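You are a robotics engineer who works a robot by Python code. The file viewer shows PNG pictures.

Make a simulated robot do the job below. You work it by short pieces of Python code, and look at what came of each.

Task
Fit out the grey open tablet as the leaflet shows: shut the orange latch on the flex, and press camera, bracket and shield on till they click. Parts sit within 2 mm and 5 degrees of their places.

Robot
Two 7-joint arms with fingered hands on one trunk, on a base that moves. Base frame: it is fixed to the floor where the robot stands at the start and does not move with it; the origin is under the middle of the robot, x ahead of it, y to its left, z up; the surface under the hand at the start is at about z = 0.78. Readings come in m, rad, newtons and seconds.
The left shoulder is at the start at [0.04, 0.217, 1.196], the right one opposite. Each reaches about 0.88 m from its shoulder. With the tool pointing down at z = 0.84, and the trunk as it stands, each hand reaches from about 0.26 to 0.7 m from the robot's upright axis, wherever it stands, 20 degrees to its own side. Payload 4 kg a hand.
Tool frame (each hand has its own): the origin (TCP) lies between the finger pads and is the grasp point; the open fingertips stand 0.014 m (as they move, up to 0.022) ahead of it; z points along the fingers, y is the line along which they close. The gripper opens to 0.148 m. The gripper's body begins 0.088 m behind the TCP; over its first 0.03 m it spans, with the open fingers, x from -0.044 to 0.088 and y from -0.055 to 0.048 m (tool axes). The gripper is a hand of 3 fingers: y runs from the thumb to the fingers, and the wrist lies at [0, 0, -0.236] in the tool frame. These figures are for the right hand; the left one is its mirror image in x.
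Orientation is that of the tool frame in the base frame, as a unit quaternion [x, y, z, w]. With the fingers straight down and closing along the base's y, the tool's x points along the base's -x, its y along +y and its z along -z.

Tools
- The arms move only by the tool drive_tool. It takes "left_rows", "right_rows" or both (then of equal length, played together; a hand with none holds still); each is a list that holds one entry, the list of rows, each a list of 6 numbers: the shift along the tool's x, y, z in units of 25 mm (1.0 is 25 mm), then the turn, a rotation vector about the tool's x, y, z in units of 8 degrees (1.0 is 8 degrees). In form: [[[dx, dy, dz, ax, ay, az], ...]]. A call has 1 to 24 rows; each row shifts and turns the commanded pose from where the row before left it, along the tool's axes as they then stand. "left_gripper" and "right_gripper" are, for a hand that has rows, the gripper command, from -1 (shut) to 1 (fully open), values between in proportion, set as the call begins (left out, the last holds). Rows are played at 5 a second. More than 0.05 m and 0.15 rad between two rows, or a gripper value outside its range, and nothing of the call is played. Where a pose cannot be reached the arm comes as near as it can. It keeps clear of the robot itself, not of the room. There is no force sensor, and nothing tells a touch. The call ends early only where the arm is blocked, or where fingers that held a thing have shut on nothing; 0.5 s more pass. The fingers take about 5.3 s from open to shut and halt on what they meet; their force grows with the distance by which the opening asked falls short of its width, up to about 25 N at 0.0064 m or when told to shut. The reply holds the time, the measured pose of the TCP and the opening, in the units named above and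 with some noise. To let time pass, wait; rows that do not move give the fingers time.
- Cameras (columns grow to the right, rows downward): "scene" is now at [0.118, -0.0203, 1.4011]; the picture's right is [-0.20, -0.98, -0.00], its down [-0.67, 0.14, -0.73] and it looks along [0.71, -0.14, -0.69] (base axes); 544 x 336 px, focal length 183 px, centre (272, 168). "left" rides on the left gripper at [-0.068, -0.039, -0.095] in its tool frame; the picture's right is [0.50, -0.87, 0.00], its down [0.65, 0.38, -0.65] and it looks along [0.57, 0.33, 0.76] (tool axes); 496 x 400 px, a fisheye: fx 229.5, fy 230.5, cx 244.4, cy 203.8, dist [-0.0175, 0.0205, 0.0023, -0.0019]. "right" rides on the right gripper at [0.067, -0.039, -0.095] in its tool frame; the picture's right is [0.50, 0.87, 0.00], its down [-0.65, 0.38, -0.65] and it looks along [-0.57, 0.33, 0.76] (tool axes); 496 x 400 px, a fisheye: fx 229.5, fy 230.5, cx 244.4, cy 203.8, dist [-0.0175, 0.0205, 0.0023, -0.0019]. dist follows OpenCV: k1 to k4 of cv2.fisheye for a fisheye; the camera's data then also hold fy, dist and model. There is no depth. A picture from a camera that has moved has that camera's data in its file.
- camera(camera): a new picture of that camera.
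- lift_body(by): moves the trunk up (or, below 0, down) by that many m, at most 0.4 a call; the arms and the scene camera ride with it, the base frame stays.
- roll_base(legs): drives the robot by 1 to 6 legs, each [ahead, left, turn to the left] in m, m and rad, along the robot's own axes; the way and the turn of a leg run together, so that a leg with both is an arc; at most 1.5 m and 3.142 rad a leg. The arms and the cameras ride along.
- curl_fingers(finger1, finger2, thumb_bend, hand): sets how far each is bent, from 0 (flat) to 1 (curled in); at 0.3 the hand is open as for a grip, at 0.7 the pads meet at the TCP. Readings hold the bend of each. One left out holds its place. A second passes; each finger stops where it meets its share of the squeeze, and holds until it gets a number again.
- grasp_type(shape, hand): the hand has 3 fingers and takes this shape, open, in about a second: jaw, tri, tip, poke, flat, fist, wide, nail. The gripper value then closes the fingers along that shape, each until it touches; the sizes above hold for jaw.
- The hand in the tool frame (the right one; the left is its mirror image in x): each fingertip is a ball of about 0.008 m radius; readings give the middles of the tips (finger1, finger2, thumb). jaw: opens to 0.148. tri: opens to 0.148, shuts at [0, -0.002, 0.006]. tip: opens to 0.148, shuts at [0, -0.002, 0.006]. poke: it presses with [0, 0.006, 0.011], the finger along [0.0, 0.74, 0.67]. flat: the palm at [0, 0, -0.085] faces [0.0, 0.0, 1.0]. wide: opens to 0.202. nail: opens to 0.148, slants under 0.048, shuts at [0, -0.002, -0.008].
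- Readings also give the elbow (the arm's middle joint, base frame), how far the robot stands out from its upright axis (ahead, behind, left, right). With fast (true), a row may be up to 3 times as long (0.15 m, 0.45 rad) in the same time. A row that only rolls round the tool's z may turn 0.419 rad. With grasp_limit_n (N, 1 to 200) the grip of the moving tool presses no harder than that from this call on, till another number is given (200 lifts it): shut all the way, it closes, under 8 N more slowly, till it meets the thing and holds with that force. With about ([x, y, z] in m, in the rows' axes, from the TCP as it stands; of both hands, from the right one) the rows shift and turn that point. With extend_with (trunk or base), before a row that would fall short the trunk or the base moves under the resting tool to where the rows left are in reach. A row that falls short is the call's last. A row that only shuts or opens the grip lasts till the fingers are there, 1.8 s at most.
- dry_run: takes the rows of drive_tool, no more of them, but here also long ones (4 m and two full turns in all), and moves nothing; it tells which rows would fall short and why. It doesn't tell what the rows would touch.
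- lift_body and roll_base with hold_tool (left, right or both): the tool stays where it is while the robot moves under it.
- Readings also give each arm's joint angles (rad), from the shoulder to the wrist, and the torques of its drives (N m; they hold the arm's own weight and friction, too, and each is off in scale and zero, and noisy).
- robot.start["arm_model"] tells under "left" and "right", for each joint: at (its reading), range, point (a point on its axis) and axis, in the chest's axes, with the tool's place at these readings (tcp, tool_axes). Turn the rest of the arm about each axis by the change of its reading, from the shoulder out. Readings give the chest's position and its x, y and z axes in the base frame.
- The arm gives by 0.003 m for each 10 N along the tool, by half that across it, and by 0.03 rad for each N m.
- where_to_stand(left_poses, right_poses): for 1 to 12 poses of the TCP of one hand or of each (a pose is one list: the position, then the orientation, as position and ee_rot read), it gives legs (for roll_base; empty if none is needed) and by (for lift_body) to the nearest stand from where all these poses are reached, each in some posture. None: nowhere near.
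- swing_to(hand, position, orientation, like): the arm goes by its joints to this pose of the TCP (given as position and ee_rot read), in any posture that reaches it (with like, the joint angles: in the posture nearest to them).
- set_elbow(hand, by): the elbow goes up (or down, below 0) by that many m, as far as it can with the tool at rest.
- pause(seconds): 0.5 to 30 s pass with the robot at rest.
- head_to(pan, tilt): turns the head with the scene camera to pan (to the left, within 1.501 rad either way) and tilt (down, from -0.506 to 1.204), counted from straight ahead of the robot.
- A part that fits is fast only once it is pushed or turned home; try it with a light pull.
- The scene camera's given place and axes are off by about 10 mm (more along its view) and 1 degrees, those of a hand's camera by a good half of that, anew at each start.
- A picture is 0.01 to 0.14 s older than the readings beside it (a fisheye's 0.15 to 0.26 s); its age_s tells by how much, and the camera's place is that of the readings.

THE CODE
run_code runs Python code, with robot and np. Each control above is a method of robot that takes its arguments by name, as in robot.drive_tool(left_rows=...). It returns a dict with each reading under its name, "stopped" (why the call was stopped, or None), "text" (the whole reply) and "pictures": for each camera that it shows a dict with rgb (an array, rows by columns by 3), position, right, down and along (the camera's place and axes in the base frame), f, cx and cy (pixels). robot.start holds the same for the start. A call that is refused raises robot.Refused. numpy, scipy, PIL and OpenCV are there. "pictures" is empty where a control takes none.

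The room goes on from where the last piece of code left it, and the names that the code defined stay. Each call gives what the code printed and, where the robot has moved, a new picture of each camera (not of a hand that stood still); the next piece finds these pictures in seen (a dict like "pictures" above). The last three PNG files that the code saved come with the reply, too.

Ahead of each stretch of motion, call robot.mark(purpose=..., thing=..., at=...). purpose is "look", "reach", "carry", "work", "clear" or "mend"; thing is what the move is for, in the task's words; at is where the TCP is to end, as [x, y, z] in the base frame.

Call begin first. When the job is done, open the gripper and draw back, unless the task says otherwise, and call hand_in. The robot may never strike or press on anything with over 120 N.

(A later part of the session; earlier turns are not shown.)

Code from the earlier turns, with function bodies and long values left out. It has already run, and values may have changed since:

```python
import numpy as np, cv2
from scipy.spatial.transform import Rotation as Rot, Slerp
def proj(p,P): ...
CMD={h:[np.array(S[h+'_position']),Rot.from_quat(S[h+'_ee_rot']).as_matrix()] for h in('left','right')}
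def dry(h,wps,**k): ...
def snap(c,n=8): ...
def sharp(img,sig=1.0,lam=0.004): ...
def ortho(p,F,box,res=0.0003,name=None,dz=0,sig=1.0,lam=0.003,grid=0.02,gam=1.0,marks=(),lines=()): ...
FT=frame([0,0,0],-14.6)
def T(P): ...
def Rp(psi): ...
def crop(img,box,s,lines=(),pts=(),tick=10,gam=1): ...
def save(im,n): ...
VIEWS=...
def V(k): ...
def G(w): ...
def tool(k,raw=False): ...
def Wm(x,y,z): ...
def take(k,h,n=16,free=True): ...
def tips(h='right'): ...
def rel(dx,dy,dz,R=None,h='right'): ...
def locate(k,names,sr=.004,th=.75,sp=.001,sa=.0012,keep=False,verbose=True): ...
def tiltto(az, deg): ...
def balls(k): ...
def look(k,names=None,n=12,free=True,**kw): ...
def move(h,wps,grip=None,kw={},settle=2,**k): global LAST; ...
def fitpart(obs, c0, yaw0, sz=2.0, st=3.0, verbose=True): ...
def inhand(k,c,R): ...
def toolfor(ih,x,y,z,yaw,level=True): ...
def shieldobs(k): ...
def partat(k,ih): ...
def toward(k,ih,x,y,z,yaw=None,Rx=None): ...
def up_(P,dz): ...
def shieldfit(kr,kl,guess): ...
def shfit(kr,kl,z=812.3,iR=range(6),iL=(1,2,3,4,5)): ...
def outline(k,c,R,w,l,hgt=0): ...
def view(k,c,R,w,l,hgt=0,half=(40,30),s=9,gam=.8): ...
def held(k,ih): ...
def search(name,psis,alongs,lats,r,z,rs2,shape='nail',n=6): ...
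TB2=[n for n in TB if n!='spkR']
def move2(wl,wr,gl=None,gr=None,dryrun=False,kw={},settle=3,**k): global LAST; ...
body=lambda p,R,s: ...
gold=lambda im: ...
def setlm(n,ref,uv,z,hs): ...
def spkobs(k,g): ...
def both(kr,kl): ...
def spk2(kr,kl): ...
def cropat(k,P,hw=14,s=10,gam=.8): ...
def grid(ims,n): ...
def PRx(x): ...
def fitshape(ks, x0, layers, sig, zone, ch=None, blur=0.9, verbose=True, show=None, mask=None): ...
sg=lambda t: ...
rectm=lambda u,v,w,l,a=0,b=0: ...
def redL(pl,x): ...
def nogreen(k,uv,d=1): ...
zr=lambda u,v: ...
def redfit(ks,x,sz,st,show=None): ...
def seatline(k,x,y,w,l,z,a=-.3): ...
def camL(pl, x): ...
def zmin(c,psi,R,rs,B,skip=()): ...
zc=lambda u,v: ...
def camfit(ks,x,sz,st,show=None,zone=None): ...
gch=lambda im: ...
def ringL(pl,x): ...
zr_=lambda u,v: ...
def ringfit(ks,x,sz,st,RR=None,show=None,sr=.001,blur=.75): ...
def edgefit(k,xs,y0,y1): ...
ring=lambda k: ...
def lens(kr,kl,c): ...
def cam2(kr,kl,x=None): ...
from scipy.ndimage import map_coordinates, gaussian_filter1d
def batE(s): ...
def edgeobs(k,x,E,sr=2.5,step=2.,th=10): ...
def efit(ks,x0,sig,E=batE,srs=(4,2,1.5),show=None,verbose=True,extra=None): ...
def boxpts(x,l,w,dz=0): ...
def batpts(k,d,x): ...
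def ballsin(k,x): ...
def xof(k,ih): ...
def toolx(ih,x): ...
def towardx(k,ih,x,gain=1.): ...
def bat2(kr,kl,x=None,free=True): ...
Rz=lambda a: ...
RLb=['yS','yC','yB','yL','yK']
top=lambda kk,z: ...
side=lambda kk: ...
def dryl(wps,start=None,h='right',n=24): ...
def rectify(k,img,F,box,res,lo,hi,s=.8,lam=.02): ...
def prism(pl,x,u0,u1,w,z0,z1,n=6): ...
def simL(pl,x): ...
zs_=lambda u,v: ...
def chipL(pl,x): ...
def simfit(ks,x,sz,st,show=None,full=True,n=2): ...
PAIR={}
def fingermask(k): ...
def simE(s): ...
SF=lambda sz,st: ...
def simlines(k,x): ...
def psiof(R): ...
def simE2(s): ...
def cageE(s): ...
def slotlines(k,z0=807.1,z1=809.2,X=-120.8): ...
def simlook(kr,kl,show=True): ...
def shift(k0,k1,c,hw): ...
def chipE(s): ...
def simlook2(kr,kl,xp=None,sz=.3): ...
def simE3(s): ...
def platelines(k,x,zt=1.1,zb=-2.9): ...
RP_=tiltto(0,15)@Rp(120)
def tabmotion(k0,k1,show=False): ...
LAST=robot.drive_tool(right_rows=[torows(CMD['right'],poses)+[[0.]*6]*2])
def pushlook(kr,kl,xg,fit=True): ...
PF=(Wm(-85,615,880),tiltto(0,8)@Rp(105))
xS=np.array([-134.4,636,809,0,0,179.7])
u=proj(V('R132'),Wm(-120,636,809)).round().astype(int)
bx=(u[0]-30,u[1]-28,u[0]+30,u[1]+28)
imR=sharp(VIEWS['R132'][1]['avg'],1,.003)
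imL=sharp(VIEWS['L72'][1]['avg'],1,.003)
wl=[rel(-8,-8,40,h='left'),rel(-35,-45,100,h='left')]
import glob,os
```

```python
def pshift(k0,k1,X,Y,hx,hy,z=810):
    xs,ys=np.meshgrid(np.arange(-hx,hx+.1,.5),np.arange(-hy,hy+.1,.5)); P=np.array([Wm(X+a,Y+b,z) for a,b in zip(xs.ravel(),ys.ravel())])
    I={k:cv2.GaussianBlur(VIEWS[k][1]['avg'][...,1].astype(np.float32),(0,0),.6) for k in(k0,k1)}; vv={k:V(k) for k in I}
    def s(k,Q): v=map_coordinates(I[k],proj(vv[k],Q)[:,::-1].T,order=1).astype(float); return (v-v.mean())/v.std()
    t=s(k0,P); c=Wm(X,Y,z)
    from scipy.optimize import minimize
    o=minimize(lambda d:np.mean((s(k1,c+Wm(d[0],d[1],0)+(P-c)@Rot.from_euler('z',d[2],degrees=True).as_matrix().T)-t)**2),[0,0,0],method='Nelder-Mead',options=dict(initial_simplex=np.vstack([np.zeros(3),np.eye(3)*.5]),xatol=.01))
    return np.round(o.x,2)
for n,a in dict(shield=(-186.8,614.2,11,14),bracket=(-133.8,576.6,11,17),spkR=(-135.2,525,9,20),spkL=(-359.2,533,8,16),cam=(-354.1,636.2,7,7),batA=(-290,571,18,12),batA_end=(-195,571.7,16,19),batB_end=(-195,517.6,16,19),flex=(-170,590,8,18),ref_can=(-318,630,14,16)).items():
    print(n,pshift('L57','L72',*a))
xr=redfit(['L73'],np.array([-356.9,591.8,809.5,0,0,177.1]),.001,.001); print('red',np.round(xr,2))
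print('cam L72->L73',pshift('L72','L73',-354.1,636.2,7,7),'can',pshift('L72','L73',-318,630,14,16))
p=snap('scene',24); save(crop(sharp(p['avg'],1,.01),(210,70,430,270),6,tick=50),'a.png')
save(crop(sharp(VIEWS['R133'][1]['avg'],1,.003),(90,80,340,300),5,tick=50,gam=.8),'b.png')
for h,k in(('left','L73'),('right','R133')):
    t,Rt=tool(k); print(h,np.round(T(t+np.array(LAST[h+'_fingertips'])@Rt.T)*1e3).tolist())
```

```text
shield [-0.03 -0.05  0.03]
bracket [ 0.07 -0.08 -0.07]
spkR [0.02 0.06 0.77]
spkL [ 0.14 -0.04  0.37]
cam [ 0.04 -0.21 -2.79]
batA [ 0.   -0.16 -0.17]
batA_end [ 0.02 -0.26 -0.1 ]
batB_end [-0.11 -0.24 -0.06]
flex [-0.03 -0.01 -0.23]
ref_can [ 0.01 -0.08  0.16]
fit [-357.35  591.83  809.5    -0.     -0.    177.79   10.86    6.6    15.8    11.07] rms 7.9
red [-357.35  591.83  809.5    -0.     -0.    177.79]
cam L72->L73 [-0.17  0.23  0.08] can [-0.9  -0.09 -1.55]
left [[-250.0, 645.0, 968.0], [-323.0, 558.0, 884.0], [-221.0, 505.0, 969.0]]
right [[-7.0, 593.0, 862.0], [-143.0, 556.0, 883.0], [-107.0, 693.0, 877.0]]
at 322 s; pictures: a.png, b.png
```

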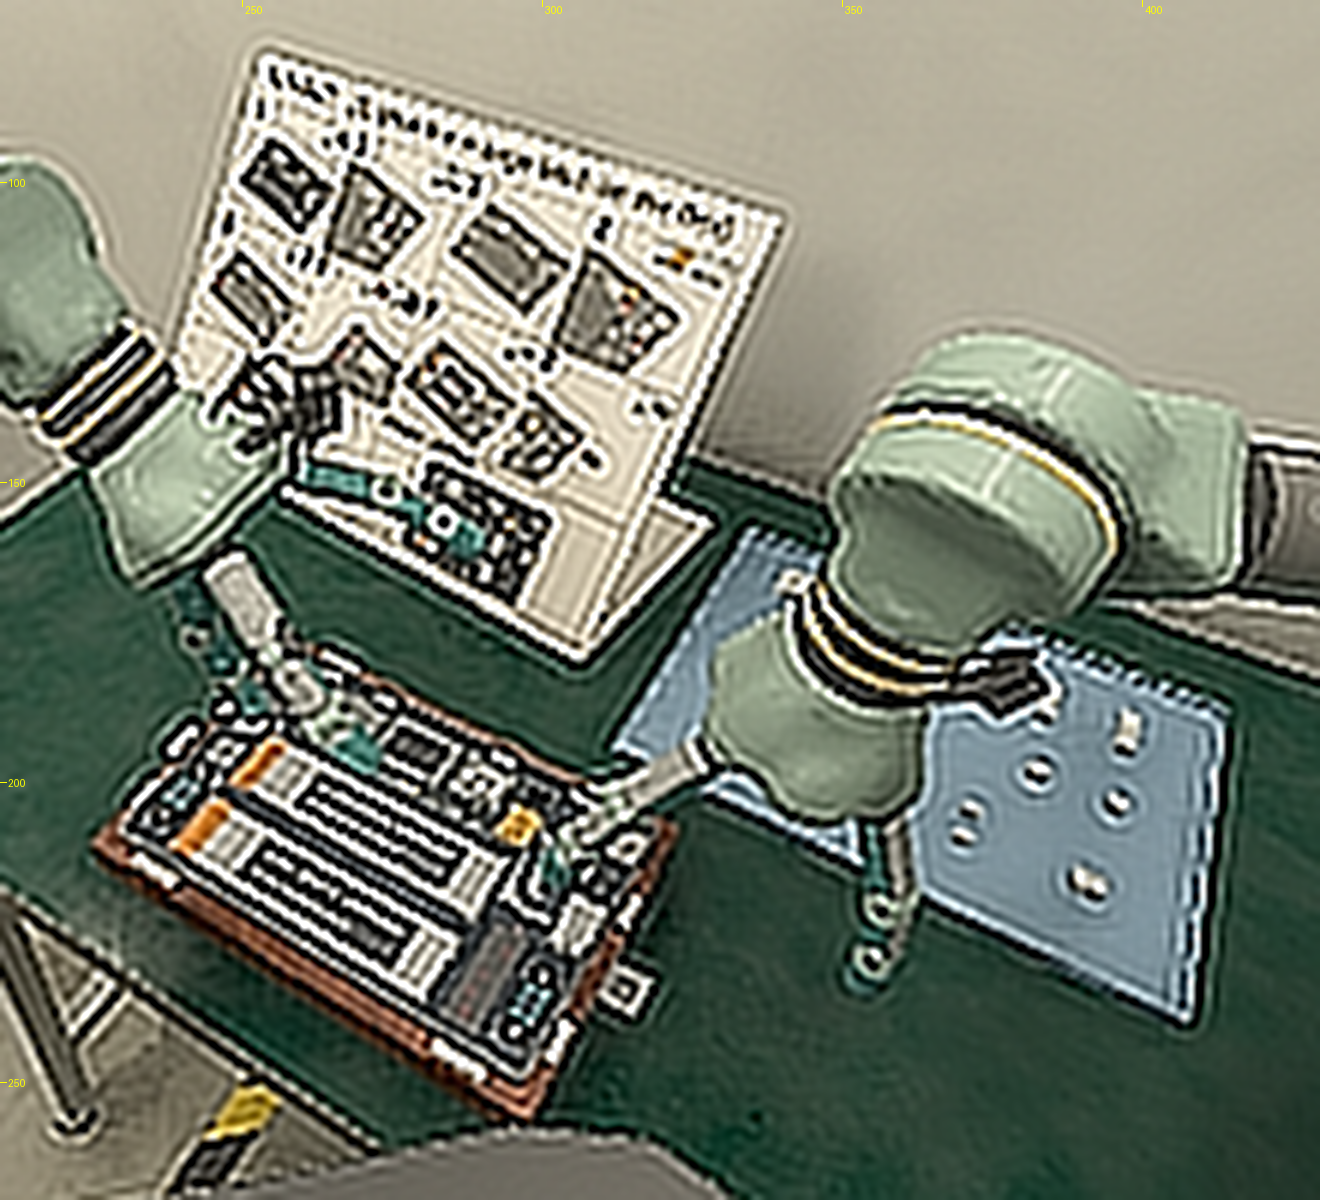

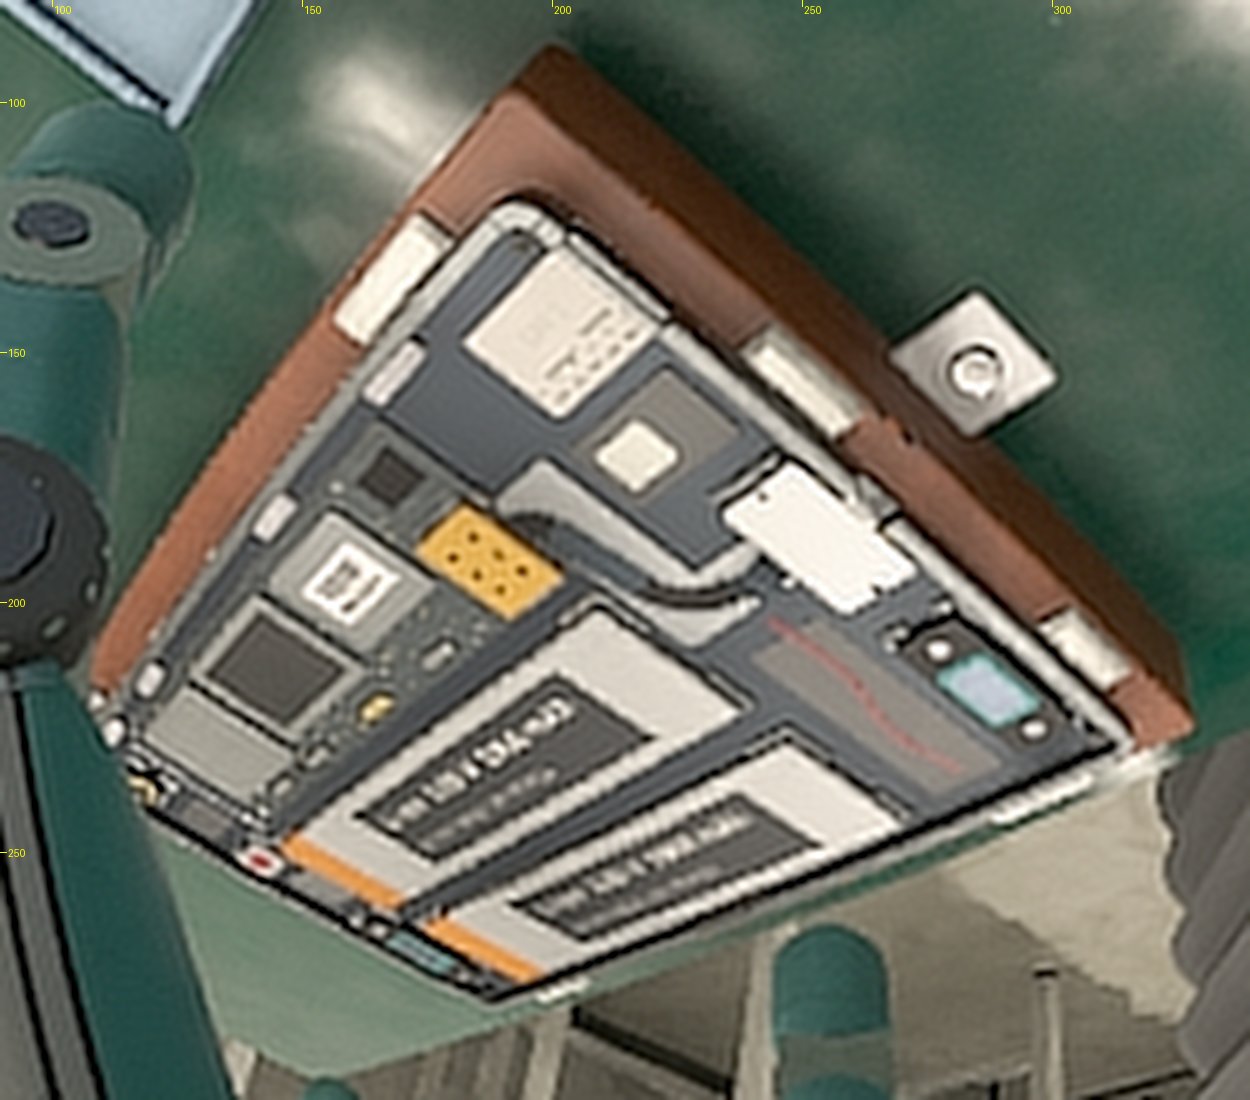

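```python
bx=(-.368,-.340,.622,.650)
def avgortho(ks): return np.mean([ortho(V(k),FT,bx,.00004,None,dz=.8105-FT[0][2],grid=None,gam=.55).astype(float) for k in ks],0).astype(np.uint8)
save(np.hstack([avgortho(['L57','L59','L61','L62','L63','L64','L65']),avgortho(['L67','L68','L69','L70','L71','L72'])]),'a.png')
for k0,k1 in(('L57','L61'),('L57','L62'),('L57','L64'),('L62','L72'),('L64','L72'),('L65','L72'),('L65','L67')): print(k0,k1,pshift(k0,k1,-354.1,636.2,7,7))
```

```text
L57 L61 [ 0.    0.01 -0.38]
L57 L62 [-0.08  0.06 -1.01]
L57 L64 [-0.12  0.07 -0.06]
L62 L72 [ 0.11 -0.25 -1.2 ]
L64 L72 [ 0.15 -0.26 -2.38]
L65 L72 [ 0.21 -0.29 -1.64]
L65 L67 [ 0.24 -0.22  0.39]
at 322 s; pictures: a.png
```

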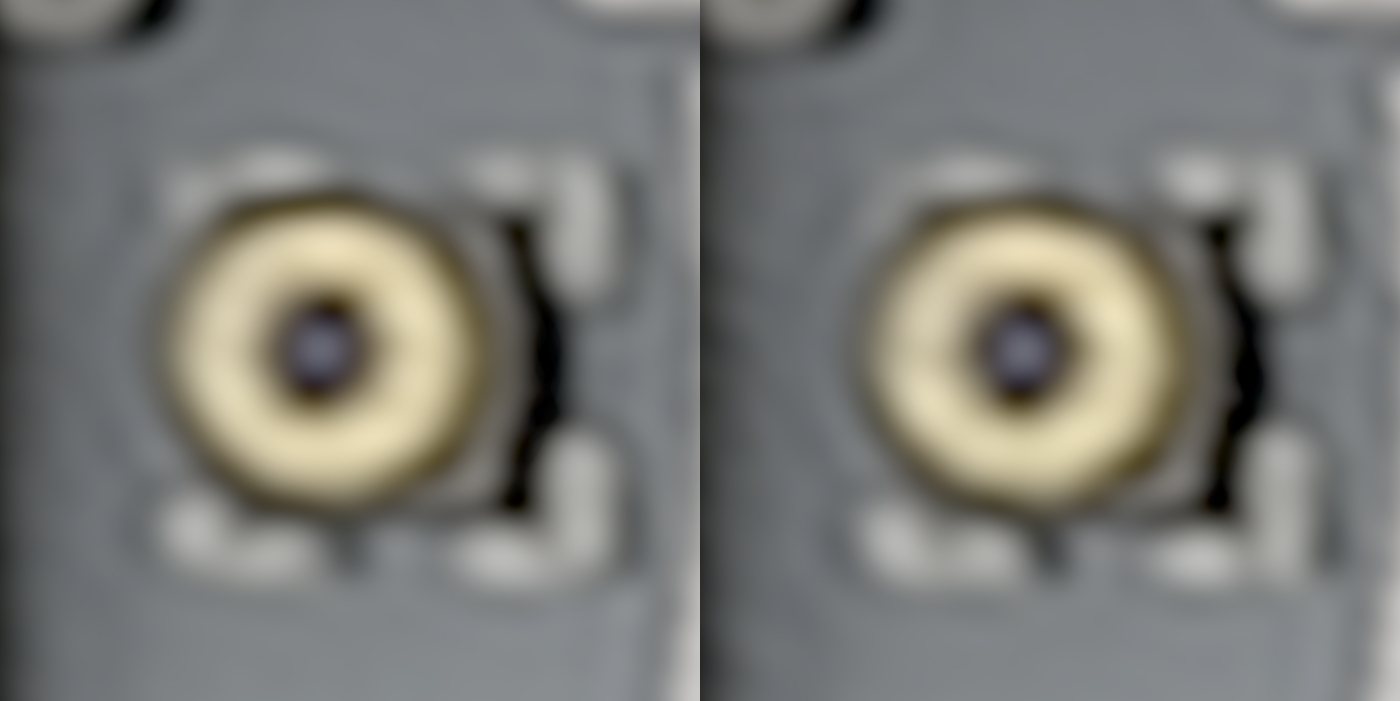

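Request:
hand_in()

```text
Handed in.
```

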